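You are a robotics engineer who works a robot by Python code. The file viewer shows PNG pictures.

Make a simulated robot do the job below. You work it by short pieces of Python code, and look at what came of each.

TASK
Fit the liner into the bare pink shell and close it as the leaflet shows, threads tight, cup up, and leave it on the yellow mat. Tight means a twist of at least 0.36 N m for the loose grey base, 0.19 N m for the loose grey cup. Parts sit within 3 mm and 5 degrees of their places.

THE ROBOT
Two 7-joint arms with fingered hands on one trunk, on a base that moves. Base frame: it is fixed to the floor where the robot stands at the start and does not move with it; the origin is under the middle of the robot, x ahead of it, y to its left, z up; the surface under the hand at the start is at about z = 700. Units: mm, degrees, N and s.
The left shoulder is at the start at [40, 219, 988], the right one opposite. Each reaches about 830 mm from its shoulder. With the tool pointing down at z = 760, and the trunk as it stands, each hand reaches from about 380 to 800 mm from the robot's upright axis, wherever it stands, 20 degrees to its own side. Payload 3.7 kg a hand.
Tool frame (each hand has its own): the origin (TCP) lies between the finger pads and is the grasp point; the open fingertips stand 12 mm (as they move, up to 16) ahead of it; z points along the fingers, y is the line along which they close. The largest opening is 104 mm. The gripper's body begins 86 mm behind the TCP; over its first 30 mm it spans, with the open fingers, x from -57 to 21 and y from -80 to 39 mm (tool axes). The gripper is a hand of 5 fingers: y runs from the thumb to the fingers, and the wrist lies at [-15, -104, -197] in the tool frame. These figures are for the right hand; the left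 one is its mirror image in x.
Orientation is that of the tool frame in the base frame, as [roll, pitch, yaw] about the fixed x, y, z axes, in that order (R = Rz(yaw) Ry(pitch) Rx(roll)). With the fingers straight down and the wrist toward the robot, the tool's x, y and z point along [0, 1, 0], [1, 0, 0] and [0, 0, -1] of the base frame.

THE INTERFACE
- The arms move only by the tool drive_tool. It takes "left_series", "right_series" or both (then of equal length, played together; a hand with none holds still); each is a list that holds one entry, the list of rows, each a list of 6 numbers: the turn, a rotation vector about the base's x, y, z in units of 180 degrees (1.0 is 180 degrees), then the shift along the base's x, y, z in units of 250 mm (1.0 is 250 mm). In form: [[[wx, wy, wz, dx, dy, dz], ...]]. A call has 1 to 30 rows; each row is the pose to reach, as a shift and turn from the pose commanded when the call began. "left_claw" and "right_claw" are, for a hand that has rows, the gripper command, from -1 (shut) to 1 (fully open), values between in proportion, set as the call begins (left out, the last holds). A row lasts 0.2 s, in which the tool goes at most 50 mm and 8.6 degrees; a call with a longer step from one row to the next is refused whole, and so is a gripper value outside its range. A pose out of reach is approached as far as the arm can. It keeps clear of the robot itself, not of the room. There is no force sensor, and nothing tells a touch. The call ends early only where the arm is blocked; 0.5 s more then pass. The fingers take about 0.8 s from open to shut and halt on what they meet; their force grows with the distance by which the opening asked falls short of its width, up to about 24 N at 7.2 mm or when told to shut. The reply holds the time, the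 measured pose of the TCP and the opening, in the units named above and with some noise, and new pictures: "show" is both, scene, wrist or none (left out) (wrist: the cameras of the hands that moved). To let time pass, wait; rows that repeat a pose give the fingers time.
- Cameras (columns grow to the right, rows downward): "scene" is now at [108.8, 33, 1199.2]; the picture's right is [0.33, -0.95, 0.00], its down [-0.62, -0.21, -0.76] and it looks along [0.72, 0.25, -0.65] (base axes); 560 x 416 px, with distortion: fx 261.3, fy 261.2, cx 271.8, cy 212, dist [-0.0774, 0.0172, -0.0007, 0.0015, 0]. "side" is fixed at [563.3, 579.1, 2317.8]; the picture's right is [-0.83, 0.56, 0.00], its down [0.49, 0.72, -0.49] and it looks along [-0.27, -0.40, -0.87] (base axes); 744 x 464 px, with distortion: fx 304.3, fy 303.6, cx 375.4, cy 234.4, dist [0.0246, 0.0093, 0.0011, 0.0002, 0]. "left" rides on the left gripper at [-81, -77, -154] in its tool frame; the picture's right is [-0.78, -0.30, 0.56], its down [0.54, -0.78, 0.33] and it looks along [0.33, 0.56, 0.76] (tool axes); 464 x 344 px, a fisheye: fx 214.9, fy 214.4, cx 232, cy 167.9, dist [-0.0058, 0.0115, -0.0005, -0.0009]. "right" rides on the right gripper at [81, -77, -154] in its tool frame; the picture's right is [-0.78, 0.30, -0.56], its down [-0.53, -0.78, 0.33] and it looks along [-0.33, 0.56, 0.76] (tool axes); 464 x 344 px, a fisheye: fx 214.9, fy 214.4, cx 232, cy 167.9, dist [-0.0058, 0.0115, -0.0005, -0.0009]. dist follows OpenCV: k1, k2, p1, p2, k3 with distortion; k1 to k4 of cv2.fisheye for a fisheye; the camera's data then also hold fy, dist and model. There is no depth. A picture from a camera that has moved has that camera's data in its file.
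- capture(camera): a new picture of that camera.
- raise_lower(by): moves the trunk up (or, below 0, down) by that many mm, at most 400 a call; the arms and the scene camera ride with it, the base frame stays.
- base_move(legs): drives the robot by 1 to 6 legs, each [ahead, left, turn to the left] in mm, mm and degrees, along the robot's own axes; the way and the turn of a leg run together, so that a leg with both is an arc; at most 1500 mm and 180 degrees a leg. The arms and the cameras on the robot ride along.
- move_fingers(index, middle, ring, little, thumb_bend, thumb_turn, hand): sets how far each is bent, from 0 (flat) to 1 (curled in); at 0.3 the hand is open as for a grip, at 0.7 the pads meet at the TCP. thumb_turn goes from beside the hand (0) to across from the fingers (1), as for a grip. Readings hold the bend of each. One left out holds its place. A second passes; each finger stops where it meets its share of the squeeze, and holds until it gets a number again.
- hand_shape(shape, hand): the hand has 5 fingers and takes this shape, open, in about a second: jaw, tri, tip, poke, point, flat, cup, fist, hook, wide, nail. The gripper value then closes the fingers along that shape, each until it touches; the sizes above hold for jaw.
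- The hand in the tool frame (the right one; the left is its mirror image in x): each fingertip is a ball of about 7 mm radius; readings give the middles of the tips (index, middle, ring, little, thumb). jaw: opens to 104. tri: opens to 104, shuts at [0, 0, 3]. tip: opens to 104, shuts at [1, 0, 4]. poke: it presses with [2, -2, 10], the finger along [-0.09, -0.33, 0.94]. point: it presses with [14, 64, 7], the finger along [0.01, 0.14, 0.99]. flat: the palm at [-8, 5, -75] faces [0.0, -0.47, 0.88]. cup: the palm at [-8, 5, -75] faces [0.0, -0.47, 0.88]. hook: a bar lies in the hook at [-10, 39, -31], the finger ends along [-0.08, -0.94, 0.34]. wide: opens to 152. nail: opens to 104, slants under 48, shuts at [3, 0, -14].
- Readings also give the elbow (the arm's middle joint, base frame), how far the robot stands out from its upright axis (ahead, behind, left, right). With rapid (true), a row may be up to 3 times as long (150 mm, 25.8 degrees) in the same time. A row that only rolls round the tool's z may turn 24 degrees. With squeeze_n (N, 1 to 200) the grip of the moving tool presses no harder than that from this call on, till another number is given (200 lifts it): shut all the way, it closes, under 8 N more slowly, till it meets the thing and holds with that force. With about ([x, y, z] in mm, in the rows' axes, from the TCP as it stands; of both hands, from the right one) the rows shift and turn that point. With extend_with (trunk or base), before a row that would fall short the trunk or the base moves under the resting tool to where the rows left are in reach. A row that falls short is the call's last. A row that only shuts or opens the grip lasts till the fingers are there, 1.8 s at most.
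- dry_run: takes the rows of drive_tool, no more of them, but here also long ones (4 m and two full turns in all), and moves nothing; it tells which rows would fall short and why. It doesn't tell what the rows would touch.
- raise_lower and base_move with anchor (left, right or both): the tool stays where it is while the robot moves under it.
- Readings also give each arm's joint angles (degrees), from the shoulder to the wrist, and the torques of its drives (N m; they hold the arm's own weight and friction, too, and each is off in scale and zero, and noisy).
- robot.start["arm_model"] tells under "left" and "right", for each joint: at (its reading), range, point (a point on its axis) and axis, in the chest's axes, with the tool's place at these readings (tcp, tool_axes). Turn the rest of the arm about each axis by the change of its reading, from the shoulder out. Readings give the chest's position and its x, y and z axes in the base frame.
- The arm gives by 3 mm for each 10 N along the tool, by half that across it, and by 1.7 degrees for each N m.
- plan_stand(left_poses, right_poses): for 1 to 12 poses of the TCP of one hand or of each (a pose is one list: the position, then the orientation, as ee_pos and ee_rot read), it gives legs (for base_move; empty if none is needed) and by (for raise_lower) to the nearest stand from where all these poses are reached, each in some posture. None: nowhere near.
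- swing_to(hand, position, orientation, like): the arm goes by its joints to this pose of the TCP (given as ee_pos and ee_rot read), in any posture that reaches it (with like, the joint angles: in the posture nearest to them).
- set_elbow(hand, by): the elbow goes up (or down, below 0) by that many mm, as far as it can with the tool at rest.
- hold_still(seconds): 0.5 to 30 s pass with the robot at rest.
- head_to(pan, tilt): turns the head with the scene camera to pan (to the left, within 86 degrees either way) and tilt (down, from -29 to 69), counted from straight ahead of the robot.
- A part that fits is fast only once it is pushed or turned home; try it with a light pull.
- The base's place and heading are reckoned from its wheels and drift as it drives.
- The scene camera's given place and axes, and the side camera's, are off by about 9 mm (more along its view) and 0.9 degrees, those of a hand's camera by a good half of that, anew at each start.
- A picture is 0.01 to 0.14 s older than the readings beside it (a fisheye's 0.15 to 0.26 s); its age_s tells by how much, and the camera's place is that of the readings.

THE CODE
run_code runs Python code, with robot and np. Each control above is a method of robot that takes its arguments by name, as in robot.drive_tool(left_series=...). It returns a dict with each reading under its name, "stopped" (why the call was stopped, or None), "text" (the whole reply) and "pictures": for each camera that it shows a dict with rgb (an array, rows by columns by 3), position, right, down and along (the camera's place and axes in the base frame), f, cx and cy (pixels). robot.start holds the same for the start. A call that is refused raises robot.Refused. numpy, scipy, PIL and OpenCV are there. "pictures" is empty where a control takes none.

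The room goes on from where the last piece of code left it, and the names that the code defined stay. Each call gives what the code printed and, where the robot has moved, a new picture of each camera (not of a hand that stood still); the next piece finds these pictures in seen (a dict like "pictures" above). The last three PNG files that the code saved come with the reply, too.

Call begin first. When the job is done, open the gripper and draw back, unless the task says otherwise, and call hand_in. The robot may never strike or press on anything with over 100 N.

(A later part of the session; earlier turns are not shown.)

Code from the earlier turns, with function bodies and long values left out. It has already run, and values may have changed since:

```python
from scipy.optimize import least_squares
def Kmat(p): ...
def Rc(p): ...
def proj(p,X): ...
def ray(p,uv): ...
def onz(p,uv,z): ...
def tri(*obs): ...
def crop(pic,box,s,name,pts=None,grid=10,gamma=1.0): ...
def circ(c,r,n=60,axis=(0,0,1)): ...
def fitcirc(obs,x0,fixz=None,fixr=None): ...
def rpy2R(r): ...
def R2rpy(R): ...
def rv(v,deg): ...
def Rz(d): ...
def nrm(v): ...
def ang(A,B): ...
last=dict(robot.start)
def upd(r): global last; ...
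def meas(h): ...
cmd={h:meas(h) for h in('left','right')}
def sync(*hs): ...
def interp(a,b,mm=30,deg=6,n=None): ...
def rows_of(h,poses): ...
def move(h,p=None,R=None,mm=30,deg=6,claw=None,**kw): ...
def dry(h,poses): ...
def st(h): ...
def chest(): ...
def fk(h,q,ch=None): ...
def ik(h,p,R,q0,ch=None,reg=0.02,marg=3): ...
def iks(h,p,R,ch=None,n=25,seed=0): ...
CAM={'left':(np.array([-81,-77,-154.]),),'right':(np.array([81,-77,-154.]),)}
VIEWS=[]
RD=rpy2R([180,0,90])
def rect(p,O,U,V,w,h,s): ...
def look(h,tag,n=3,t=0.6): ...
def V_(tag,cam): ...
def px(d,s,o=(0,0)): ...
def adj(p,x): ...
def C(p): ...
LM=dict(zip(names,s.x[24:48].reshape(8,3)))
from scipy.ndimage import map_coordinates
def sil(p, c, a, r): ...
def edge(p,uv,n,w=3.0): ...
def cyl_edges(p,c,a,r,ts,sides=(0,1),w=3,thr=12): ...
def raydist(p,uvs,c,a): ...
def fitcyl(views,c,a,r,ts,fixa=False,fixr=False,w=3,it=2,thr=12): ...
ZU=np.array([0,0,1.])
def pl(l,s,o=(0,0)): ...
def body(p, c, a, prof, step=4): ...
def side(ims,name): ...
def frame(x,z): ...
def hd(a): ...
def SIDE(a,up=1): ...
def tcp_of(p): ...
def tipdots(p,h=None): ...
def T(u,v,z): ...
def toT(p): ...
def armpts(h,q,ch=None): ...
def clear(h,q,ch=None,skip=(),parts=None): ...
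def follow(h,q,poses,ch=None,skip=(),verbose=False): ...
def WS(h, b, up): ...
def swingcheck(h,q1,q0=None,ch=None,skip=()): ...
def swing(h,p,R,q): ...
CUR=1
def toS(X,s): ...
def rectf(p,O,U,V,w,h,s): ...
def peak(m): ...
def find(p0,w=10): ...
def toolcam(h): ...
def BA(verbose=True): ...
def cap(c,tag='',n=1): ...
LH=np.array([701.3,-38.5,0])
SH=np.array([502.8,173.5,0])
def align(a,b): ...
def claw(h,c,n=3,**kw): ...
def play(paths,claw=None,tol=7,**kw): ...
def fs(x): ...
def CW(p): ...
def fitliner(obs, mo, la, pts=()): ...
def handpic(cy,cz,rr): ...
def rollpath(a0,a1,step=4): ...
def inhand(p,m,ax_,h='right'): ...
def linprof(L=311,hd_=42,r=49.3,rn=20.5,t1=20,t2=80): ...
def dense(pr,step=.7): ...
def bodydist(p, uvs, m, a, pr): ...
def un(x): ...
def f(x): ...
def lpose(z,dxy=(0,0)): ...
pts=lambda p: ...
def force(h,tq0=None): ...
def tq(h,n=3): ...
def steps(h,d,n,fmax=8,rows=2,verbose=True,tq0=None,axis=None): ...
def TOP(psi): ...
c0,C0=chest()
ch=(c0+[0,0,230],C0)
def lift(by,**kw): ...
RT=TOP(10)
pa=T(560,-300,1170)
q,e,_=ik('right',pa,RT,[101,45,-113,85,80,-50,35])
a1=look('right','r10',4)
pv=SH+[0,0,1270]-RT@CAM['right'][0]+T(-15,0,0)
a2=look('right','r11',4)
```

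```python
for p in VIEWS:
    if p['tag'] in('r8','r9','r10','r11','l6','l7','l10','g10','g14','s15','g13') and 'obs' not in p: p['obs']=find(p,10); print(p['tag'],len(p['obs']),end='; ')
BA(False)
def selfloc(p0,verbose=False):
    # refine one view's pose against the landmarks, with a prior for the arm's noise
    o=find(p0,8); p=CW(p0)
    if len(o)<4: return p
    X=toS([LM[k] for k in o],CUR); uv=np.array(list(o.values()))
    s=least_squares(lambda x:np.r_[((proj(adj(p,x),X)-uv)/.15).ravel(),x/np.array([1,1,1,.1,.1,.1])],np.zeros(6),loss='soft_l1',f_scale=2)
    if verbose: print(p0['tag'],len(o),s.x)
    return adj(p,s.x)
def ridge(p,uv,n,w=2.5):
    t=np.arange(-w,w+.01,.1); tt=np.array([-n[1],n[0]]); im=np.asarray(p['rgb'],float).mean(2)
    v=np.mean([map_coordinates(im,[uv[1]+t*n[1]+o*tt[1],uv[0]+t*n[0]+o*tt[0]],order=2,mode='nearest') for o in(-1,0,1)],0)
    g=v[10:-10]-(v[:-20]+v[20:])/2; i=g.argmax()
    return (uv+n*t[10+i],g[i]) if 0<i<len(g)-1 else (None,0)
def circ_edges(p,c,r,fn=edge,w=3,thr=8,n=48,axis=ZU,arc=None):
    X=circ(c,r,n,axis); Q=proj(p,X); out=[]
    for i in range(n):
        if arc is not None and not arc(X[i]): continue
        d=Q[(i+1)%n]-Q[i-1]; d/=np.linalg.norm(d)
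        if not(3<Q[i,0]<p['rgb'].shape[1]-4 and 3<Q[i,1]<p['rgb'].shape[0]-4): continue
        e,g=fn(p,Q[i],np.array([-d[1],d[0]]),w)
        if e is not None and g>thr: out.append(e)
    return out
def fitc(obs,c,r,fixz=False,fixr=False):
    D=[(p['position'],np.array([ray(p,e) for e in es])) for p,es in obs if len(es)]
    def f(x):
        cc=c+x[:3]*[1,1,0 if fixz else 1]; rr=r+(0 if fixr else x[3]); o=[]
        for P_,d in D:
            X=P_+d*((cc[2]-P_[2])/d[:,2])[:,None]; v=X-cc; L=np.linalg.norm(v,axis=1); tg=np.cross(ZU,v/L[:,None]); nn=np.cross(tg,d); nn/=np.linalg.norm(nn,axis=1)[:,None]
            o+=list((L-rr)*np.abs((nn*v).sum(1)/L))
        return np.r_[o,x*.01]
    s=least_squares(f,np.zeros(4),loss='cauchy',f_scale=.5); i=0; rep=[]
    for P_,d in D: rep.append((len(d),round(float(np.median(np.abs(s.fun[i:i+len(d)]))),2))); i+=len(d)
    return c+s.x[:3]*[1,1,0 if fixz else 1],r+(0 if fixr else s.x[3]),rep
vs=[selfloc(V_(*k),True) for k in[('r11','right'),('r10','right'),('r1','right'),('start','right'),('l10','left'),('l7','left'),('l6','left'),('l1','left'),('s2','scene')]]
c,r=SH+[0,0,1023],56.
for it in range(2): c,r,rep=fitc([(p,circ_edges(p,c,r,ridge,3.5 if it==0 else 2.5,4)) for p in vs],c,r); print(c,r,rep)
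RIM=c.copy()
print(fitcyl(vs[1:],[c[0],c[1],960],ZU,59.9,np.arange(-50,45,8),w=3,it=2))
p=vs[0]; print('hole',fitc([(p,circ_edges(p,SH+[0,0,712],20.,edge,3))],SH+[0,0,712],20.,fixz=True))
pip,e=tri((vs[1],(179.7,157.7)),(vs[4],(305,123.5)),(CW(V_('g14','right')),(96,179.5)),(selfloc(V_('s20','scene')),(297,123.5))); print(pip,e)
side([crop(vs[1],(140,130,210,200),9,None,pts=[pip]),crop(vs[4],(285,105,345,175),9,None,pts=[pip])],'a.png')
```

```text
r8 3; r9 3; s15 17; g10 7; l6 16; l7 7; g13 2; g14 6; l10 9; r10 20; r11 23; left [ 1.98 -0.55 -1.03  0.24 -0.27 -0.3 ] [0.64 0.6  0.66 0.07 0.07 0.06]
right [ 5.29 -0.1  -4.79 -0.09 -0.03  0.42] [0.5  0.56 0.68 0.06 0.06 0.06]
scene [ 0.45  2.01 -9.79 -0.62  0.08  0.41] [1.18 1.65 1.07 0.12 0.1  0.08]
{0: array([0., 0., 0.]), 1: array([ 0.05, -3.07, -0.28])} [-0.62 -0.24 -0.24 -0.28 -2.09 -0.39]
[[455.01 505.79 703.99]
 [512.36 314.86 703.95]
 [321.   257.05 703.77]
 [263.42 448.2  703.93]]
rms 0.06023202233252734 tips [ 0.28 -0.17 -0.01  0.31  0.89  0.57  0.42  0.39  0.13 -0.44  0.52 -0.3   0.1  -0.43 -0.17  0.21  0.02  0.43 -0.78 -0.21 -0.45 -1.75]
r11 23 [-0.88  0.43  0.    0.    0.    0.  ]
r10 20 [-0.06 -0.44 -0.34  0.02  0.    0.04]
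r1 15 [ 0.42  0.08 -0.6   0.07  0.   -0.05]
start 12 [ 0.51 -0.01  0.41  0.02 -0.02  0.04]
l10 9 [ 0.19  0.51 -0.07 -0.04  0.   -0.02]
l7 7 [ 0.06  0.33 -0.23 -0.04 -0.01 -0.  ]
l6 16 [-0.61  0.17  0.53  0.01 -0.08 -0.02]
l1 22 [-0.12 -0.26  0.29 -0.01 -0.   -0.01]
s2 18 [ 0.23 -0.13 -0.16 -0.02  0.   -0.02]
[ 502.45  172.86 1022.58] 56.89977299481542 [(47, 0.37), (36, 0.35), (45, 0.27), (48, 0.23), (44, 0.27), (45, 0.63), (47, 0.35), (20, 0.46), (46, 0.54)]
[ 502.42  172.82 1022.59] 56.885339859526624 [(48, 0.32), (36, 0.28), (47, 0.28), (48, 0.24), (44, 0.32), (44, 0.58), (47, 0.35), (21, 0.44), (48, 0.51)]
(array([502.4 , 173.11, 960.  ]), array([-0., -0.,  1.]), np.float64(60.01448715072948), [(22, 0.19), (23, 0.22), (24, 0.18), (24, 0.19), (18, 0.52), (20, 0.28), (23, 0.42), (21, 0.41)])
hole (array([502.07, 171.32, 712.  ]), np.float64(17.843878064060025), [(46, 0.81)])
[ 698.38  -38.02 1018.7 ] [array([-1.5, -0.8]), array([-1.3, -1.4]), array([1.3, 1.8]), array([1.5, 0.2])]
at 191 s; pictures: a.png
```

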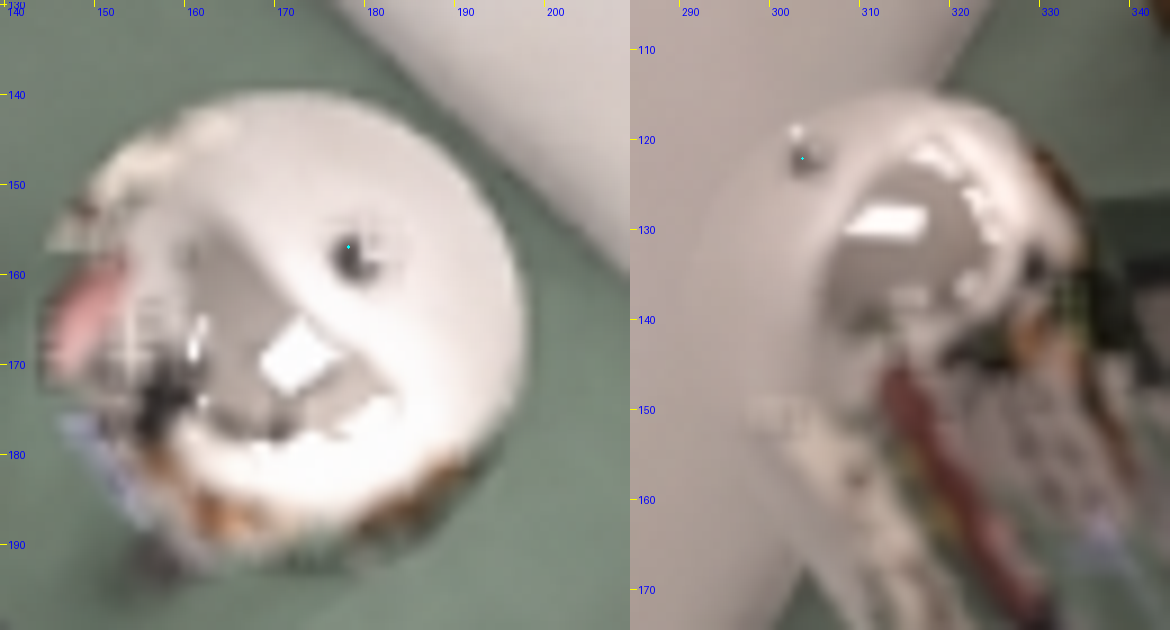

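```python
SH=np.array([502.4,172.9,0]); RIMZ=1022.6
move('right',LH+T(30,-20,1130),RT,mm=25); a3=look('right','r12',4)
move('right',LH+T(-60,-70,1090),RT,mm=25); a4=look('right','r13',4)
def sph_edges(p,c,r,w=3,thr=25):
    ax_=nrm(c-p['position']); L=np.linalg.norm(c-p['position']); cc=c-ax_*r*r/L; rr=r*np.sqrt(1-r*r/L/L)
    return circ_edges(p,cc,rr,edge,w,thr,n=60,axis=ax_,arc=lambda X:X[2]>c[2]+2)
vs=[selfloc(V_(*k),True) for k in[('r10','right'),('r12','right'),('r13','right')]]
c,r=np.array([699.,-39.5,966]),49.3
for it in range(3):
    E=[(p,sph_edges(p,c,r,4 if it==0 else 2.5)) for p in vs]
    f=lambda x:np.array([np.linalg.norm(np.cross(ray(p,e),x[:3]-p['position']))-x[3] for p,es in E for e in es])
    s_=least_squares(f,np.r_[c,r],loss='cauchy',f_scale=.5); c,r=s_.x[:3],s_.x[3]; print(c,r,[len(e) for p,e in E],np.median(np.abs(s_.fun)))
ims=[]
for p in vs:
    u=proj(p,c)[0].astype(int); ax_=nrm(c-p['position']); L=np.linalg.norm(c-p['position'])
    ims.append(crop(p,(u[0]-50,u[1]-50,u[0]+50,u[1]+50),6,None,pts=np.r_[circ(c-ax_*r*r/L,r*np.sqrt(1-r*r/L/L),40,ax_),[c+[0,0,r],c+[0,0,r+10]]]))
side(ims,'a.png')
```

```text
right pos [ 736.4  -49.3 1130.5] err [ 0.56 -0.45  0.5 ] rerr [-0.09 -0.05  0.1 ] w 103.4 q [106.9, 31.7, -98.0, 51.1, 94.5, -63.1, 9.8] tq [17.88, -1.22, 4.67, -0.93, -0.19, 0.58, -0.02]
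right pos [ 665.5 -123.  1091.3] err [ 1.11 -0.02  1.3 ] rerr [-0.04 -0.13  0.1 ] w 103.4 q [108.3, 53.9, -100.9, 83.1, 87.5, -60.2, 21.1] tq [14.17, -3.06, 6.31, -1.13, -0.28, 0.54, -0.08]
r10 20 [-0.06 -0.44 -0.34  0.02  0.    0.04]
r12 17 [-0.49  0.28 -0.46 -0.03 -0.09 -0.08]
r13 16 [ 0.3   0.43 -0.6   0.02 -0.02 -0.01]
[701.18 -38.59 973.95] 48.43583829412628 [31, 38, 22] 0.8965555125784945
[699.51 -40.05 973.43] 50.37445154567513 [31, 30, 33] 0.270077525511887
[699.25 -40.3  973.31] 50.65469080621834 [31, 34, 31] 0.2483813127910679
at 196 s; pictures: scene, right, side, a.png
```

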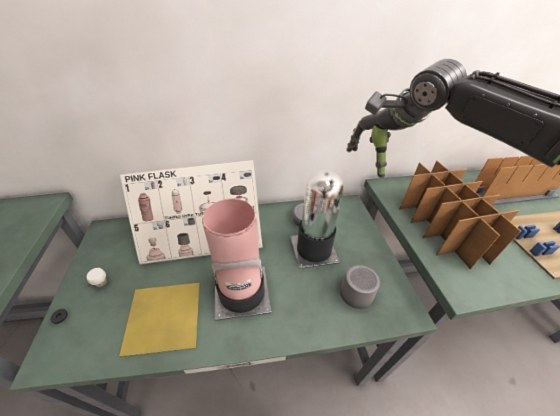

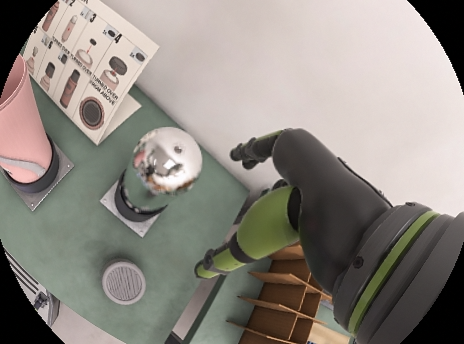

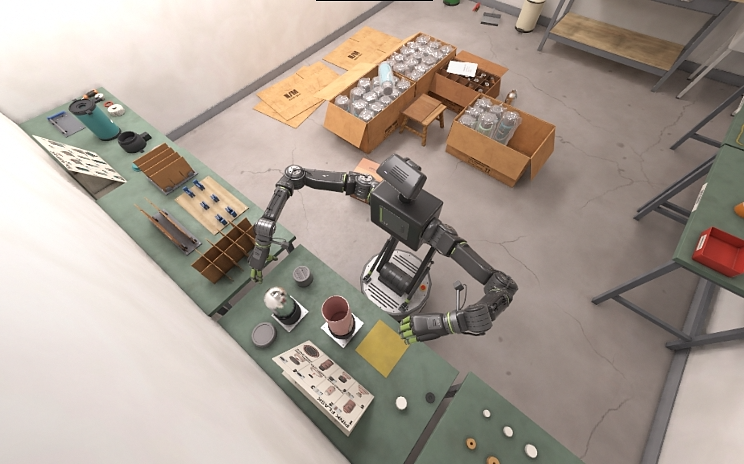

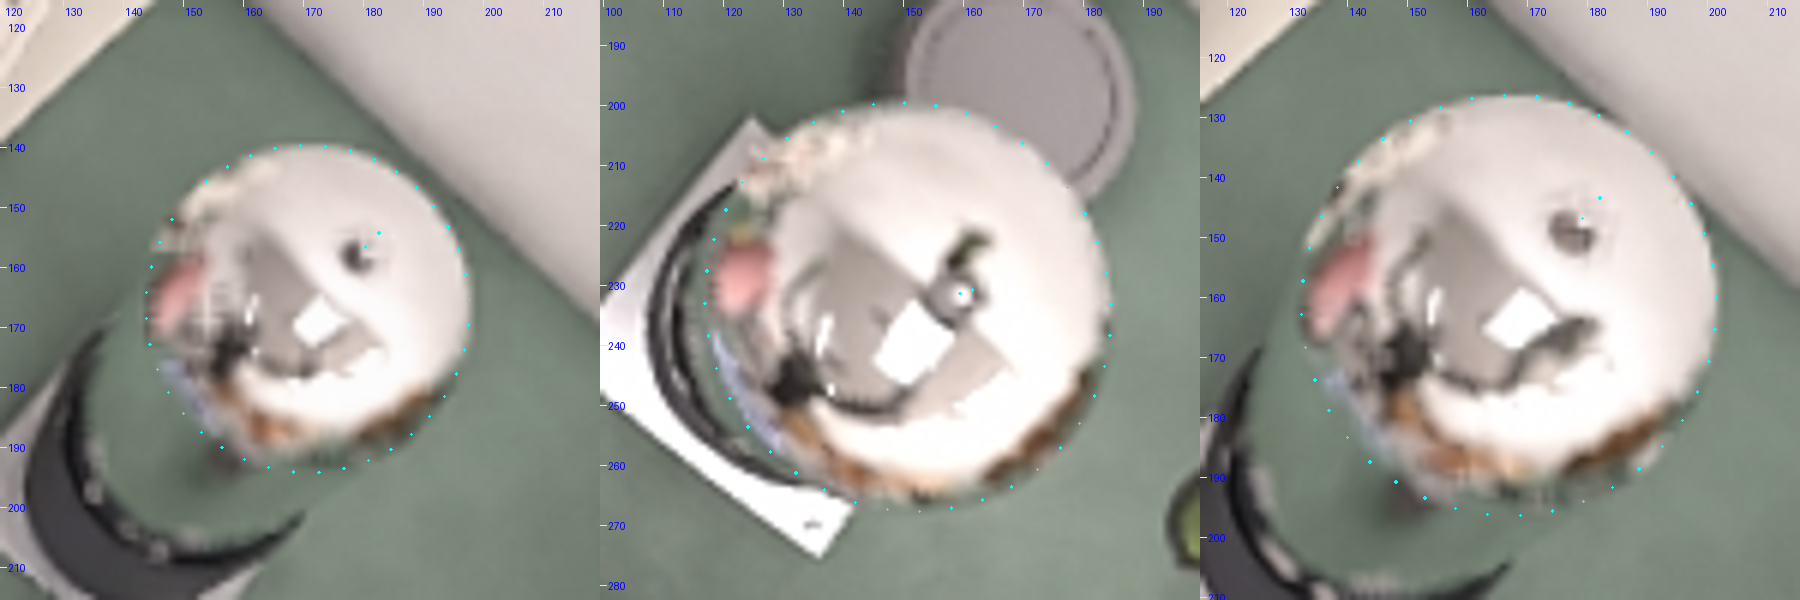

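```python
LC=np.array([699.2,-40.2,0])
def topg(z): return LC+[0,0,z]-RT@[.7,0,0]
move('right',topg(1070),RT,mm=15); move('right',topg(1020),RT,mm=10); move('right',topg(999),RT,mm=5); a=look('right','t0'); print(tcp_of(a)[0]-cmd['right'][0])
T0=tq('right',2)
claw('right',-1,n=7,squeeze_n=20); st('right'); print(force('right',T0))
a1=cap('right','t1b',2)
steps('right',[0,0,2],3,fmax=99,tq0=T0); print(last['right_fingertips'])
a2=cap('right','t2',2); upd(robot.hold_still(seconds=5)); st('right'); print(force('right',T0),last['right_fingertips']); a3=cap('right','t3',2)
side([crop(x,(150,120,320,300),3.6,None,grid=20) for x in(a1,a2,a3)],'a.png')
```

```text
right pos [699.1 -38.5 999.2] err [-0.42  2.32  0.2 ] rerr [-0.13  0.04 -0.1 ] w 103.4 q [96.7, 39.2, -103.3, 71.5, 81.4, -49.1, 27.7] tq [17.16, -0.83, 5.95, -0.82, -0.33, 0.49, -0.06]
[-0.05  4.75  1.11]
right w 79.1 tips [[9.2, 46.4, 4.4], [-8.4, 48.1, 4.1], [-25.1, -6.0, -65.5], [-36.9, -6.3, -70.3], [-0.6, -46.9, 3.6]] bend [0.39, 0.39, 1.0, 1.0, 0.42, 0.99]
right pos [ 699.1  -37.3 1000.2] err [-0.42  3.52  1.2 ] rerr [-0.18  0.13  0.1 ] w 79.1 q [96.8, 39.2, -103.2, 71.3, 81.5, -49.2, 27.6] tq [15.46, -0.35, 5.05, -0.71, -0.28, 0.33, -0.06]
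[ 0.24  0.26  2.37 -0.11  0.09 -0.02]
[ 699.5  -40.8 1001. ] err [ 1.   1.4 -0.9] F [ 2.8  1.4 -3.8] M [-0.18  0.53  0.08] w 79.1
[ 699.5  -40.8 1003. ] err [0.2 0.9 0. ] F [-1.8 -0.2 -4.3] M [ 0.08 -0.4  -0.15] w 79.1
[ 699.5  -40.8 1005. ] err [ 1.4 -1.   0.4] F [ 1.3  0.6 -4.7] M [-0.04  0.18  0.05] w 79.1
[[9.2, 46.4, 4.4], [-8.1, 47.3, 3.8], [-25.3, -4.2, -65.2], [-36.9, -4.9, -69.7], [0.9, -46.4, 2.7]]
right pos [ 700.9  -41.8 1005.2] err [ 1.38 -0.98  0.2 ] rerr [-0.18  0.13 -0.  ] w 79.2 q [97.2, 39.6, -102.8, 71.7, 81.7, -49.8, 27.2] tq [19.42, -0.47, 7.54, -1.07, -0.42, 0.9, -0.02]
[ 0.13  0.09 -4.3  -0.02 -0.   -0.02] [[9.2, 46.4, 4.4], [-8.1, 47.3, 3.8], [-24.6, -4.3, -64.3], [-36.9, -4.9, -69.7], [0.9, -46.4, 2.7]]
at 212 s; pictures: scene, right, side, a.png
```

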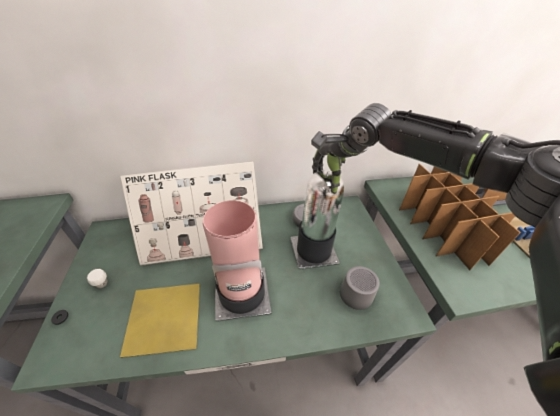

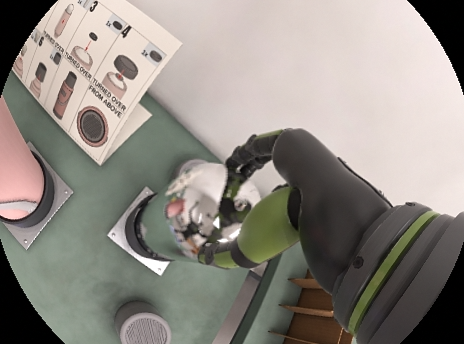

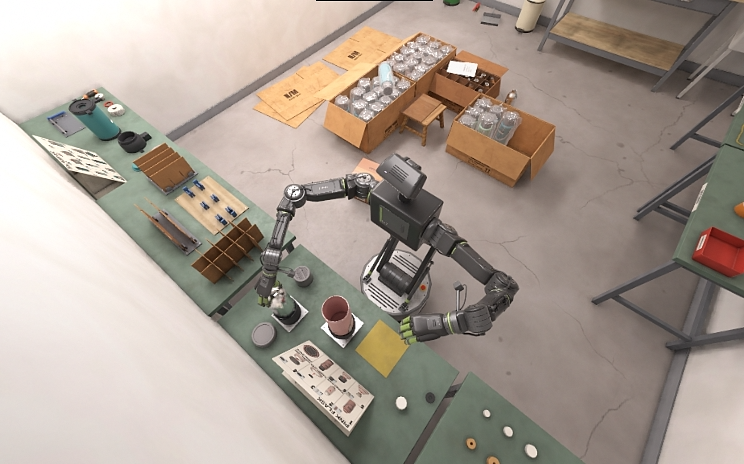

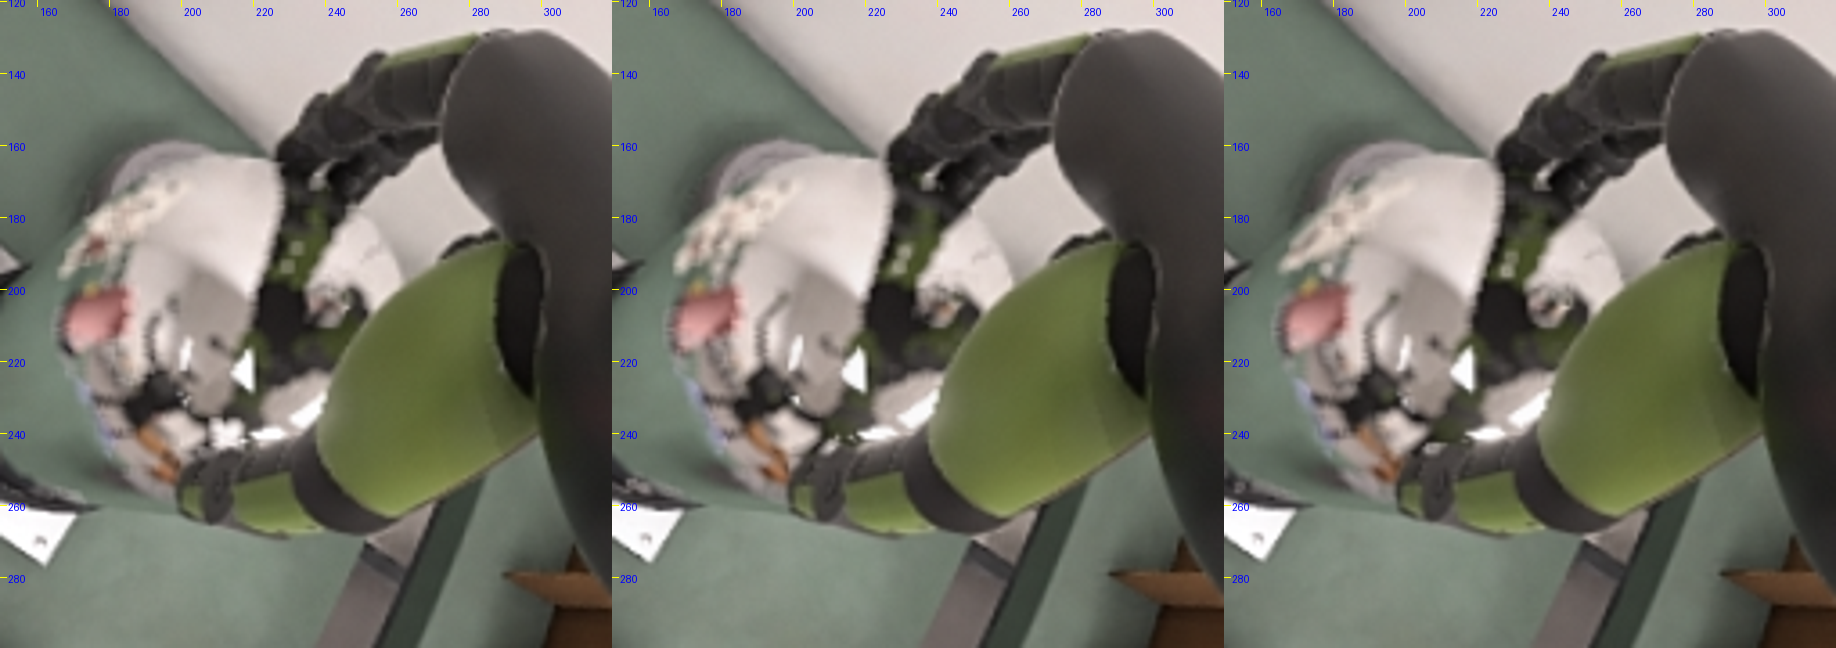

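```python
steps('right',[0,0,-2],3,fmax=99,tq0=T0)
claw('right',0.8,n=3); claw('right',1,n=3); move('right',topg(993.5)+[0,-1,0],RT,mm=3); st('right')
T0=tq('right',2)
claw('right',-1,n=7,squeeze_n=22); st('right'); print(force('right',T0)); zg=meas('right')[0][2]
steps('right',[0,0,2],4,fmax=99,tq0=T0); print(last['right_fingertips'])
a1=cap('right','t4',2)
p_,R_=cmd['right']
play({'right':[(p_+[0,0,d],R_) for d in(6,0,6,0,6,0,6,0,0)]}); upd(robot.hold_still(seconds=6)); st('right'); print(force('right',T0),last['right_fingertips']); a2=cap('right','t5',2)
side([crop(x,(150,120,320,300),4,None,grid=20) for x in(a1,a2)],'a.png')
```

```text
[ 699.5  -40.8 1003. ] err [ 0.1 -0.8 -0.3] F [-0.9  0.7 -4. ] M [-0.23 -0.22 -0.24] w 78.7
[ 699.5  -40.8 1001. ] err [ 0.7 -1.4  0.3] F [-1.5 -0.6 -4. ] M [ 0.04 -0.29 -0.13] w 78.7
[699.5 -40.8 999. ] err [-0.  -1.1  2.2] F [ 2.4  1.1 -1.1] M [-0.24  0.62  0.13] w 78.7
right w 93.9 tips [[7.4, 53.8, 4.6], [-8.8, 54.1, 4.4], [-24.9, -7.0, -54.9], [-36.6, -8.3, -62.6], [-0.8, -55.2, 3.1]] bend [0.34, 0.34, 0.95, 0.96, 0.34, 0.98]
right w 99.9 tips [[9.0, 58.0, 2.7], [-9.0, 58.8, 3.0], [-24.9, -7.0, -54.9], [-36.6, -8.3, -62.6], [0.0, -58.9, 2.0]] bend [0.31, 0.3, 0.95, 0.96, 0.32, 0.97]
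right pos [698.2 -42.1 993.5] err [-1.32 -0.28  0.  ] rerr [-0.18  0.13 -0.  ] w 99.9 q [96.0, 39.8, -102.9, 71.9, 80.7, -48.8, 27.9] tq [16.69, 0.12, 6.09, -0.49, -0.41, 0.56, -0.05]
right w 89.4 tips [[8.8, 49.5, 4.8], [-7.2, 48.5, 4.2], [-25.4, -6.1, -65.0], [-35.1, -7.5, -70.6], [0.3, -50.3, 4.5]] bend [0.38, 0.38, 1.0, 1.0, 0.34, 0.99]
right pos [698.8 -41.2 995.2] err [-0.72  0.62  1.7 ] rerr [-0.13  0.04 -0.  ] w 89.4 q [96.1, 39.8, -102.9, 72.0, 80.6, -48.8, 27.9] tq [15.35, -0.06, 4.91, -0.5, -0.18, 0.14, -0.09]
[ 0.79  0.45  2.36 -0.05 -0.   -0.04]
[699.5 -41.8 995.5] err [-0.5  0.5 -0.2] F [-1.5 -0.1  0.7] M [ 0.08 -0.54 -0.23] w 89.4
[699.5 -41.8 997.5] err [-0.2 -0.3 -2.2] F [ 2.3  0.8 -3. ] M [-0.11  0.51  0.13] w 89.4
[699.5 -41.8 999.5] err [ 0.3 -1.5 -1.2] F [-0.2  0.1 -4.8] M [ 0.04 -0.19 -0.09] w 89.4
[ 699.5  -41.8 1001.5] err [-1.2 -1.3 -1.6] F [-1.7 -1.6 -4. ] M [ 0.32 -0.31  0.05] w 89.3
[[8.8, 49.5, 4.8], [-7.2, 48.5, 4.2], [-25.4, -6.1, -65.0], [-36.7, -5.6, -70.1], [-0.1, -49.6, 3.7]]
right pos [ 698.4  -40.4 1001.9] err [-1.12  1.42  0.4 ] rerr [-0.13  0.04 -0.  ] w 89.3 q [97.5, 39.7, -103.6, 72.0, 81.7, -49.3, 27.7] tq [19.23, -0.58, 7.54, -1.05, -0.39, 0.79, -0.02]
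[-0.95 -0.89 -4.09  0.23 -0.27  0.02] [[8.9, 48.1, 4.0], [-9.7, 47.5, 4.2], [-25.6, -4.1, -65.4], [-36.4, -5.0, -70.0], [0.1, -51.9, 3.7]]
at 237 s; pictures: scene, right, side, a.png
```

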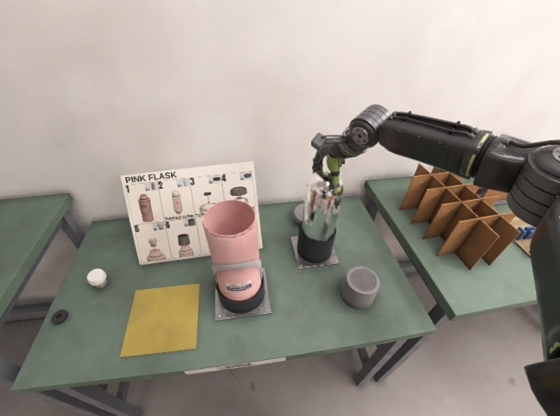

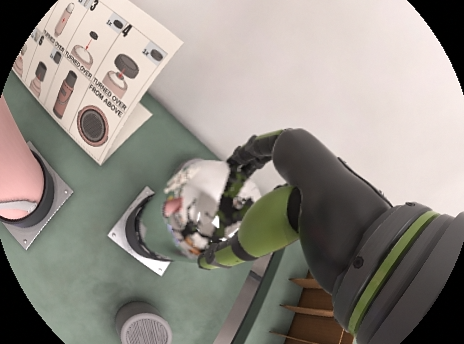

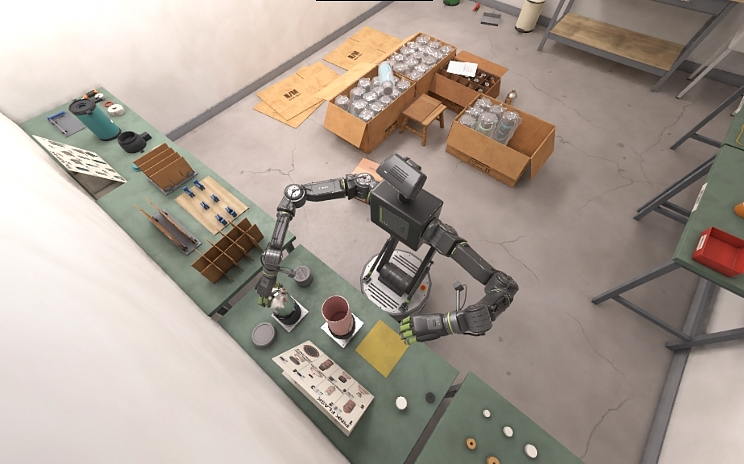

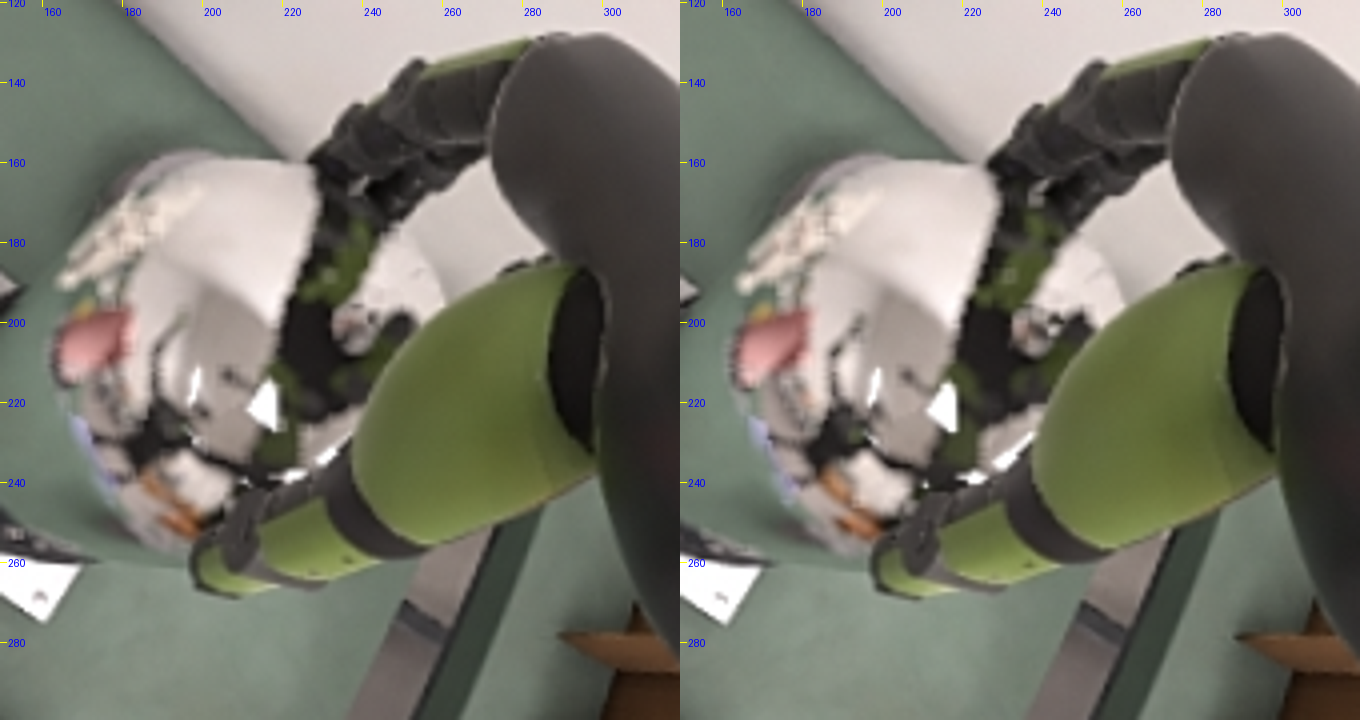

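```python
RLv=Rz(-35)@rv([0,1,0],-35)@RD
move('left',T(520,290,1130),RLv,mm=30); st('left')
def smooth(pts,R,v=12):
    # rows along a polyline, with gentle start and stop
    pts=np.array(pts,float); d=np.r_[0,np.cumsum(np.linalg.norm(np.diff(pts,axis=0),axis=1))]; n=max(2,int(np.ceil(d[-1]/v*1.57)))
    u=(1-np.cos(np.pi*np.arange(1,n+1)/n))/2*d[-1]; return [(np.array([np.interp(x,d,pts[:,k]) for k in range(3)]),R) for x in u]
pc=cmd['right'][0]; off=-RT@[.7,0,0]
way=[(LH+[0,0,1125]+off,RT),(LH*.65+SH*.35+[0,0,1335],RT),(SH+[0,0,1335]+off,RT),(SH+[0,0,1030]+off,RT)]
print(dry('right',way))
play({'right':smooth([pc,LH+[-1,-1,1020]+off,LH+[-1,-1,1125]+off],RT,9)}); st('right'); print(force('right',T0),last['right_fingertips'])
s=cap('scene','s21',2); crop(s,(270,90,380,280),6,'a.png')
```

```text
left pos [ 411.4  431.2 1130.3] err [-1.09  1.84  0.3 ] rerr [-0.08  0.06  0.  ] w 15.3 q [-59.9, 102.1, 60.1, 96.6, 157.6, -37.9, -67.7] tq [9.58, 5.13, 7.39, -0.51, 0.6, 0.49, 0.06]
every row is in reach
right fingertips at the last pose, as now bent (base frame): [[541.0, 202.0, 1026.0], [550.0, 186.0, 1025.0], [511.0, 148.0, 1095.0], [515.0, 137.0, 1100.0], [457.0, 149.0, 1026.0]]
right pos [ 701.4  -40.8 1124.7] err [ 0.78 -0.68 -0.3 ] rerr [-0.13  0.04 -0.  ] w 88.9 q [107.9, 37.0, -98.6, 66.0, 89.7, -62.7, 20.5] tq [19.83, -1.03, 7.13, -1.18, -0.4, 0.86, 0.02]
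[-1.8  -1.72 -4.6   0.4  -0.42  0.1 ] [[9.6, 47.5, 4.7], [-8.9, 48.6, 5.3], [-25.6, -4.1, -65.4], [-36.4, -5.0, -70.0], [0.1, -51.9, 3.7]]
at 244 s; pictures: scene, right, left, side, a.png
```

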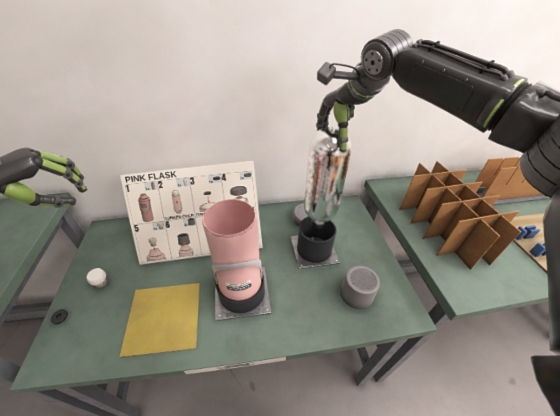

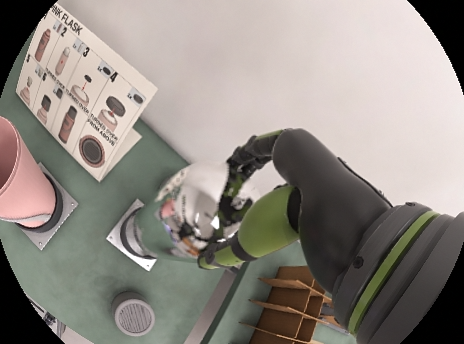

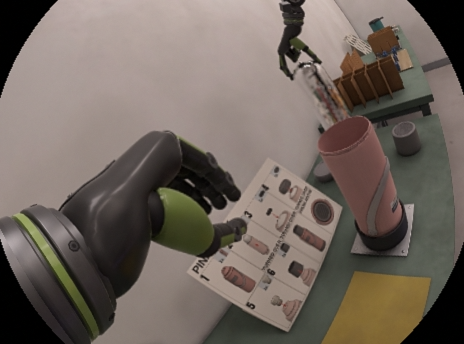

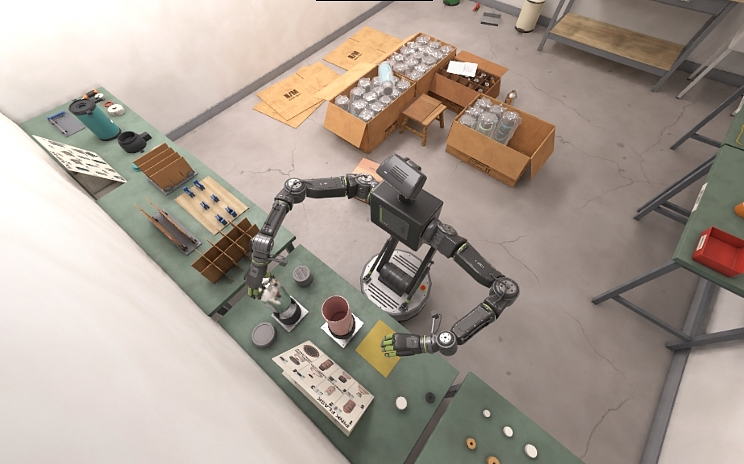

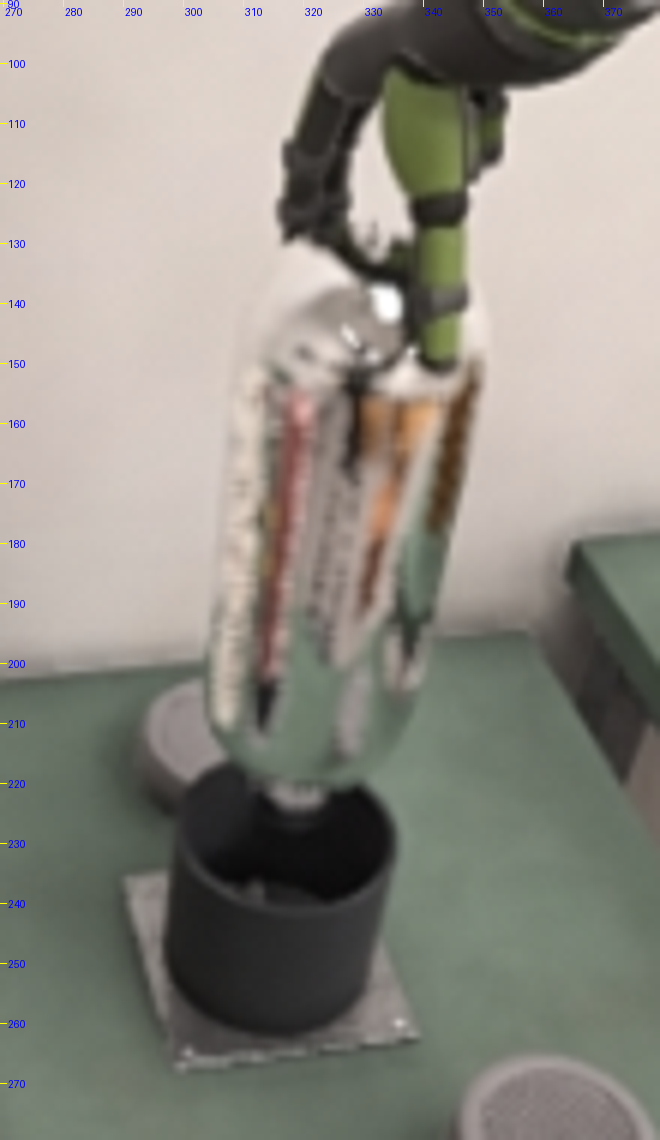

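```python
upd(robot.head_to(pan=0,tilt=35))
play({'right':smooth([cmd['right'][0],way[1][0]],RT,13)}); print(last['right_width'])
play({'right':smooth([cmd['right'][0],way[2][0]],RT,13)}); upd(robot.hold_still(seconds=.6)); st('right'); print(last['right_fingertips'])
s=cap('scene','s22',2); l=cap('left','l11',2)
LIN=[(0,21.5),(12,21.5),(22,25),(35,33),(48,42),(60,47.5),(75,50.3)]+[(264+39*np.sin(x),50.3*np.cos(x)) for x in np.radians(np.linspace(0,90,10))]
def ov(dz=286):
    m=cmd['right'][0]-off-[0,0,dz]; ims=[]
    for p in(selfloc(s),selfloc(l)):
        pts=np.r_[body(p,m,ZU,LIN),circ(SH+[0,0,RIMZ],56.9,50),circ(m,21.5,20)]; u=proj(p,pts); b=(max(0,int(u[:,0].min())-10),max(0,int(u[:,1].min())-10),int(u[:,0].max())+10,int(u[:,1].max())+10)
        ims.append(crop(p,b,5,None,pts=pts))
    side(ims,'a.png')
ov()
```

```text
88.2
right pos [ 502.6  172.2 1335.3] err [-0.12 -0.08  0.3 ] rerr [-0.09 -0.05  0.  ] w 88.2 q [131.2, 7.0, -91.5, 60.3, 98.1, -86.4, 44.9] tq [16.01, 3.44, 4.73, -3.68, -0.87, 0.69, -0.02]
[[8.9, 47.1, 5.6], [-9.0, 47.3, 5.7], [-25.6, -4.1, -65.4], [-36.4, -5.0, -70.0], [0.1, -51.9, 3.7]]
at 257 s; pictures: scene, right, side, a.png
```

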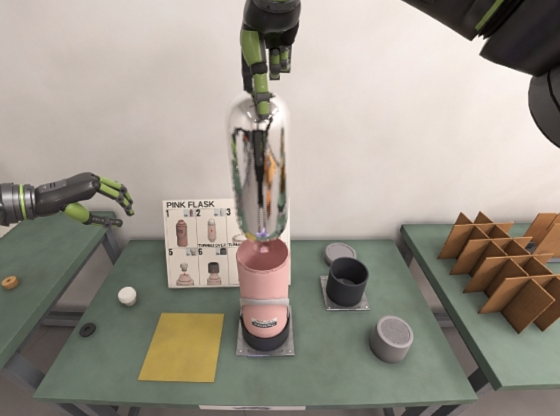

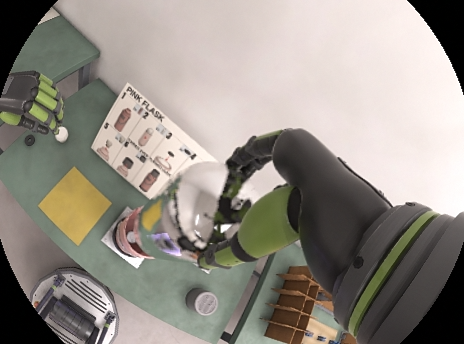

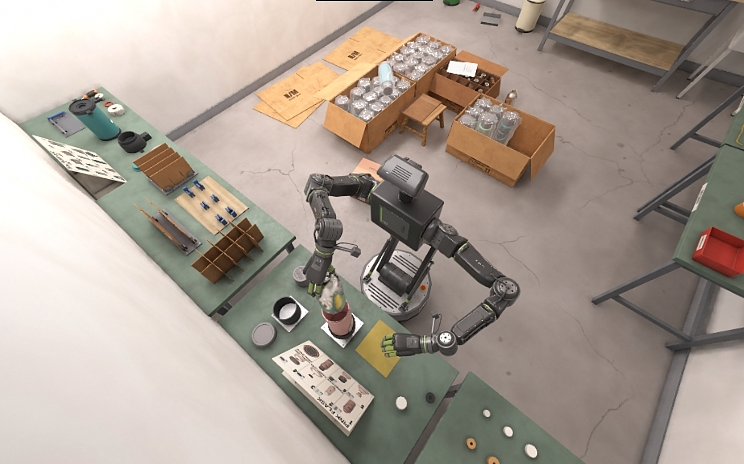

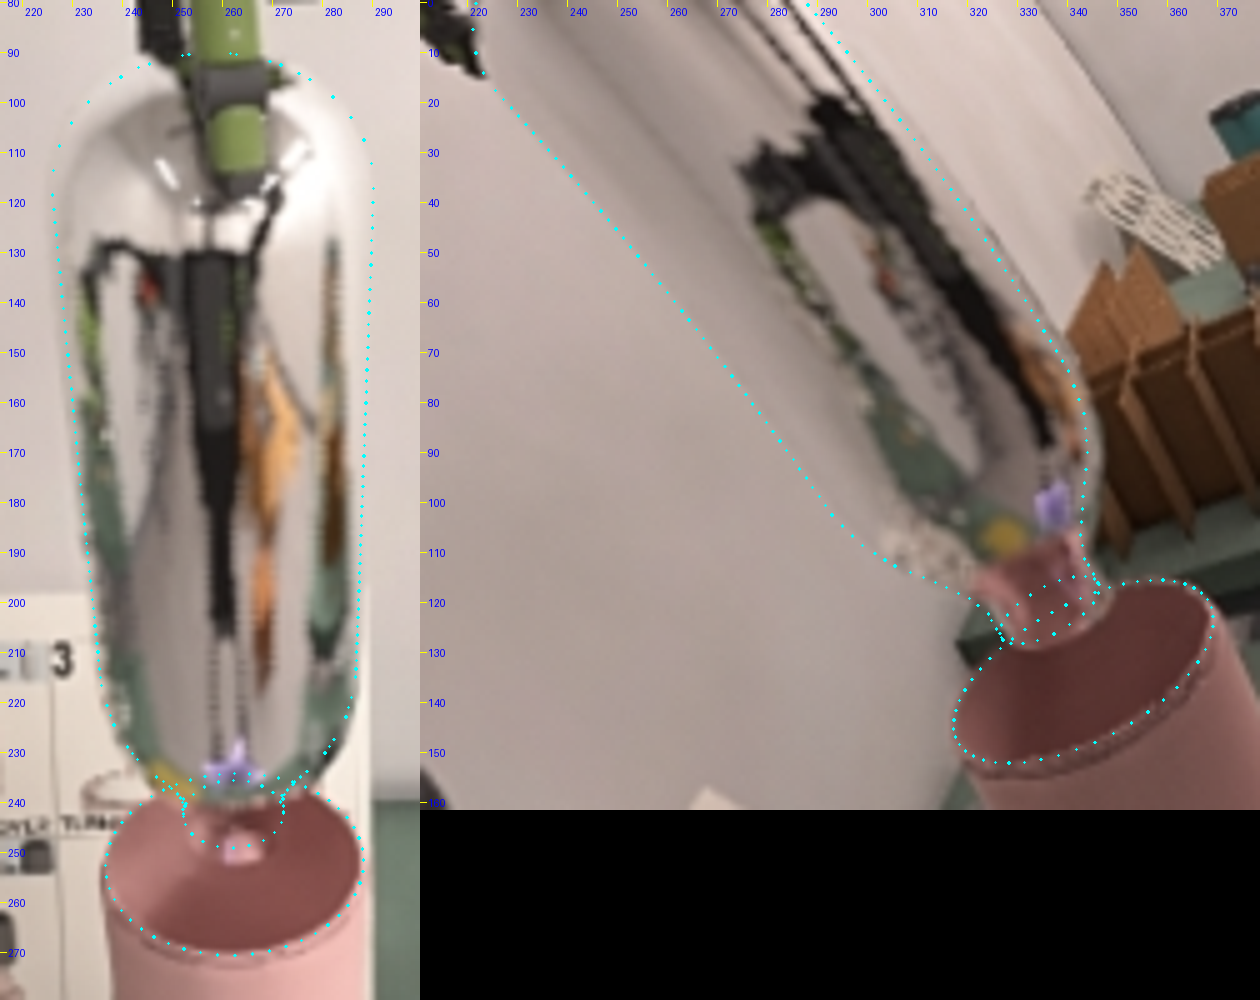

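```python
pz=lambda z: SH+off+T(2,0,z)
play({'right':smooth([cmd['right'][0],pz(1300),pz(1215)],RT,10)}); st('right'); print(force('right',T0))
if force('right',T0)[2]<-2:
    play({'right':smooth([cmd['right'][0],pz(1075)],RT,14)}); st('right'); print(force('right',T0))
s=cap('scene','s23',2); l=cap('left','l12',2); ov()
```

```text
right pos [ 504.   172.6 1214.3] err [-0.63 -0.26 -0.7 ] rerr [-0.04 -0.13  0.  ] w 88.1 q [123.6, 14.1, -97.5, 82.3, 90.5, -75.6, 59.7] tq [16.36, 1.7, 6.52, -4.06, -0.98, 0.42, -0.05]
[-9.19 -3.92 -5.85  1.12 -1.7  -0.01]
right pos [ 503.4  171.6 1074.8] err [-1.23 -1.26 -0.2 ] rerr [-0.09 -0.05  0.  ] w 86.3 q [113.3, 15.7, -106.7, 94.3, 75.7, -65.1, 74.4] tq [17.48, 1.07, 7.34, -3.12, -0.96, 0.17, -0.06]
[-5.14 -3.2  -4.47  0.96 -0.72  0.23]
at 266 s; pictures: scene, right, side, a.png
```

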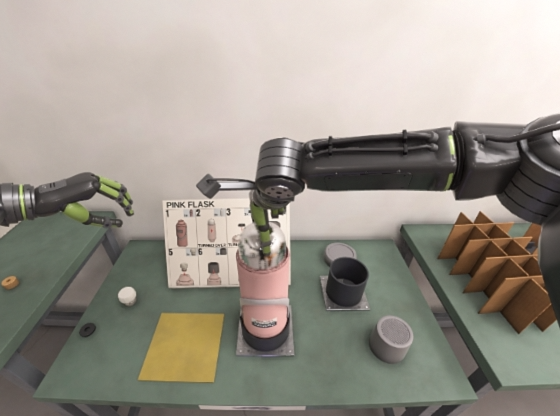

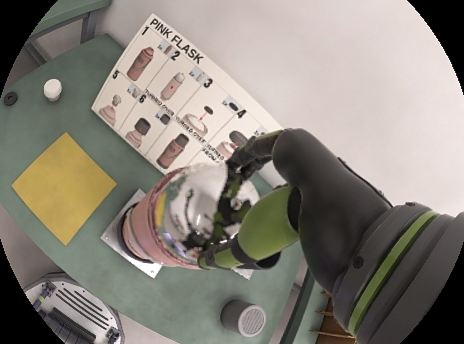

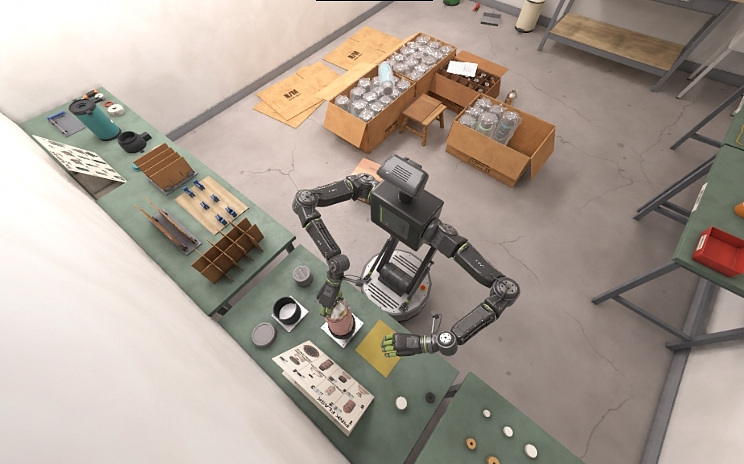

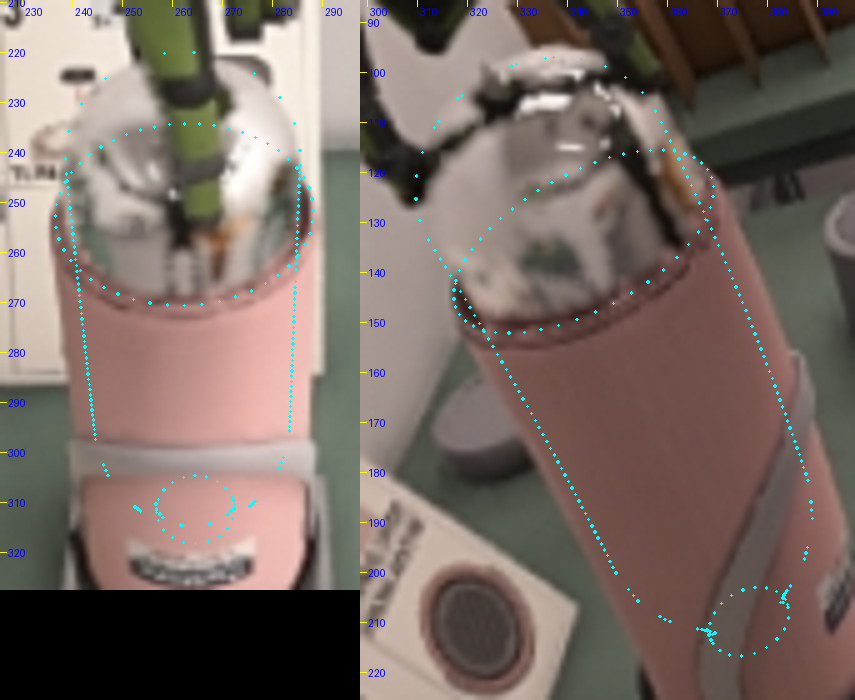

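```python
T1=tq('right',1); print(last['right_fingertips'])
hit=steps('right',[0,0,-5],6,fmax=3.5,tq0=T1)
if not hit: hit=steps('right',[0,0,-2],11,fmax=4,tq0=T1)
print(hit,last['right_fingertips']); st('right')
s=cap('scene','s24',2); l=cap('left','l13',3); a=cap('right','t6',3)
side([crop(l,(300,85,390,170),8,None),crop(a,(130,130,290,300),5,None)],'a.png')
```

```text
[[9.1, 45.4, 5.0], [-7.5, 46.1, 4.1], [-25.6, -4.1, -65.4], [-36.4, -5.0, -70.0], [0.3, -51.2, 4.4]]
[ 504.6  172.9 1070. ] err [ 1.2  0.7 -0.2] F [-0.4 -0.7  1. ] M [-0.02  0.08  0.03] w 86.3
[ 504.6  172.9 1065. ] err [1.4 0.8 0.6] F [1.  1.5 0.1] M [-0.27  0.29  0.02] w 86.3
[ 504.6  172.9 1060. ] err [-0.   0.7  0.2] F [0.9 1.6 0.4] M [-0.31  0.32  0.01] w 86.3
[ 504.6  172.9 1055. ] err [ 0.1  0.2 -1.2] F [ 1.6  2.8 -0.6] M [-0.53  0.19 -0.16] w 86.4
[ 504.6  172.9 1050. ] err [ 0.1 -0.9  0.5] F [1.4 1.  0.5] M [-0.26  0.34  0.03] w 85.2
[ 504.6  172.9 1045. ] err [1.2 0.8 1.2] F [ 1.2  1.3 -0.2] M [-0.23  0.22 -0.01] w 85.8
[ 504.6  172.9 1043. ] err [0.5 1.4 0.1] F [ 1.7  2.3 -1.2] M [-0.28  0.2  -0.06] w 83.1
[ 504.6  172.9 1041. ] err [-0.   0.3  0.9] F [1.3 2.9 0.2] M [-0.59  0.34 -0.12] w 83.1
[ 504.6  172.9 1039. ] err [-0.  -0.2  0.4] F [-0.6 -1.3  0.4] M [ 0.29 -0.09  0.05] w 83.1
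[ 504.6  172.9 1037. ] err [ 0.3 -0.2  1. ] F [ 0.2 -0.9 -0. ] M [ 0.25 -0.1   0.03] w 83.1
[ 504.6  172.9 1035. ] err [1.  0.3 0.5] F [ 0.3 -0.6 -1.1] M [ 0.32 -0.15  0.06] w 83.1
[ 504.6  172.9 1033. ] err [-0.2  1.3  0.5] F [ 0.3 -0.5  0.5] M [0.09 0.11 0.05] w 83.1
[ 504.6  172.9 1031. ] err [ 0.6 -0.8  1. ] F [-0.2 -0.4  0.9] M [-0.03  0.16  0.06] w 83.6
[ 504.6  172.9 1029. ] err [ 0.9 -0.8  3. ] F [-1.1  0.4  7.7] M [-0.2   0.16 -0.07] w 82.8
True [[8.1, 43.8, 6.1], [-8.9, 44.0, 4.0], [-25.2, -4.9, -61.1], [-36.7, -6.9, -66.4], [0.6, -48.4, 3.4]]
right pos [ 505.5  172.1 1032. ] err [ 0.87 -0.76  3.  ] rerr [-0.05  0.09  0.1 ] w 82.8 q [109.3, 15.0, -109.6, 94.8, 70.4, -62.2, 78.1] tq [13.59, 1.25, 4.58, -2.3, -0.81, -0.06, -0.1]
at 278 s; pictures: scene, right, side, a.png
```

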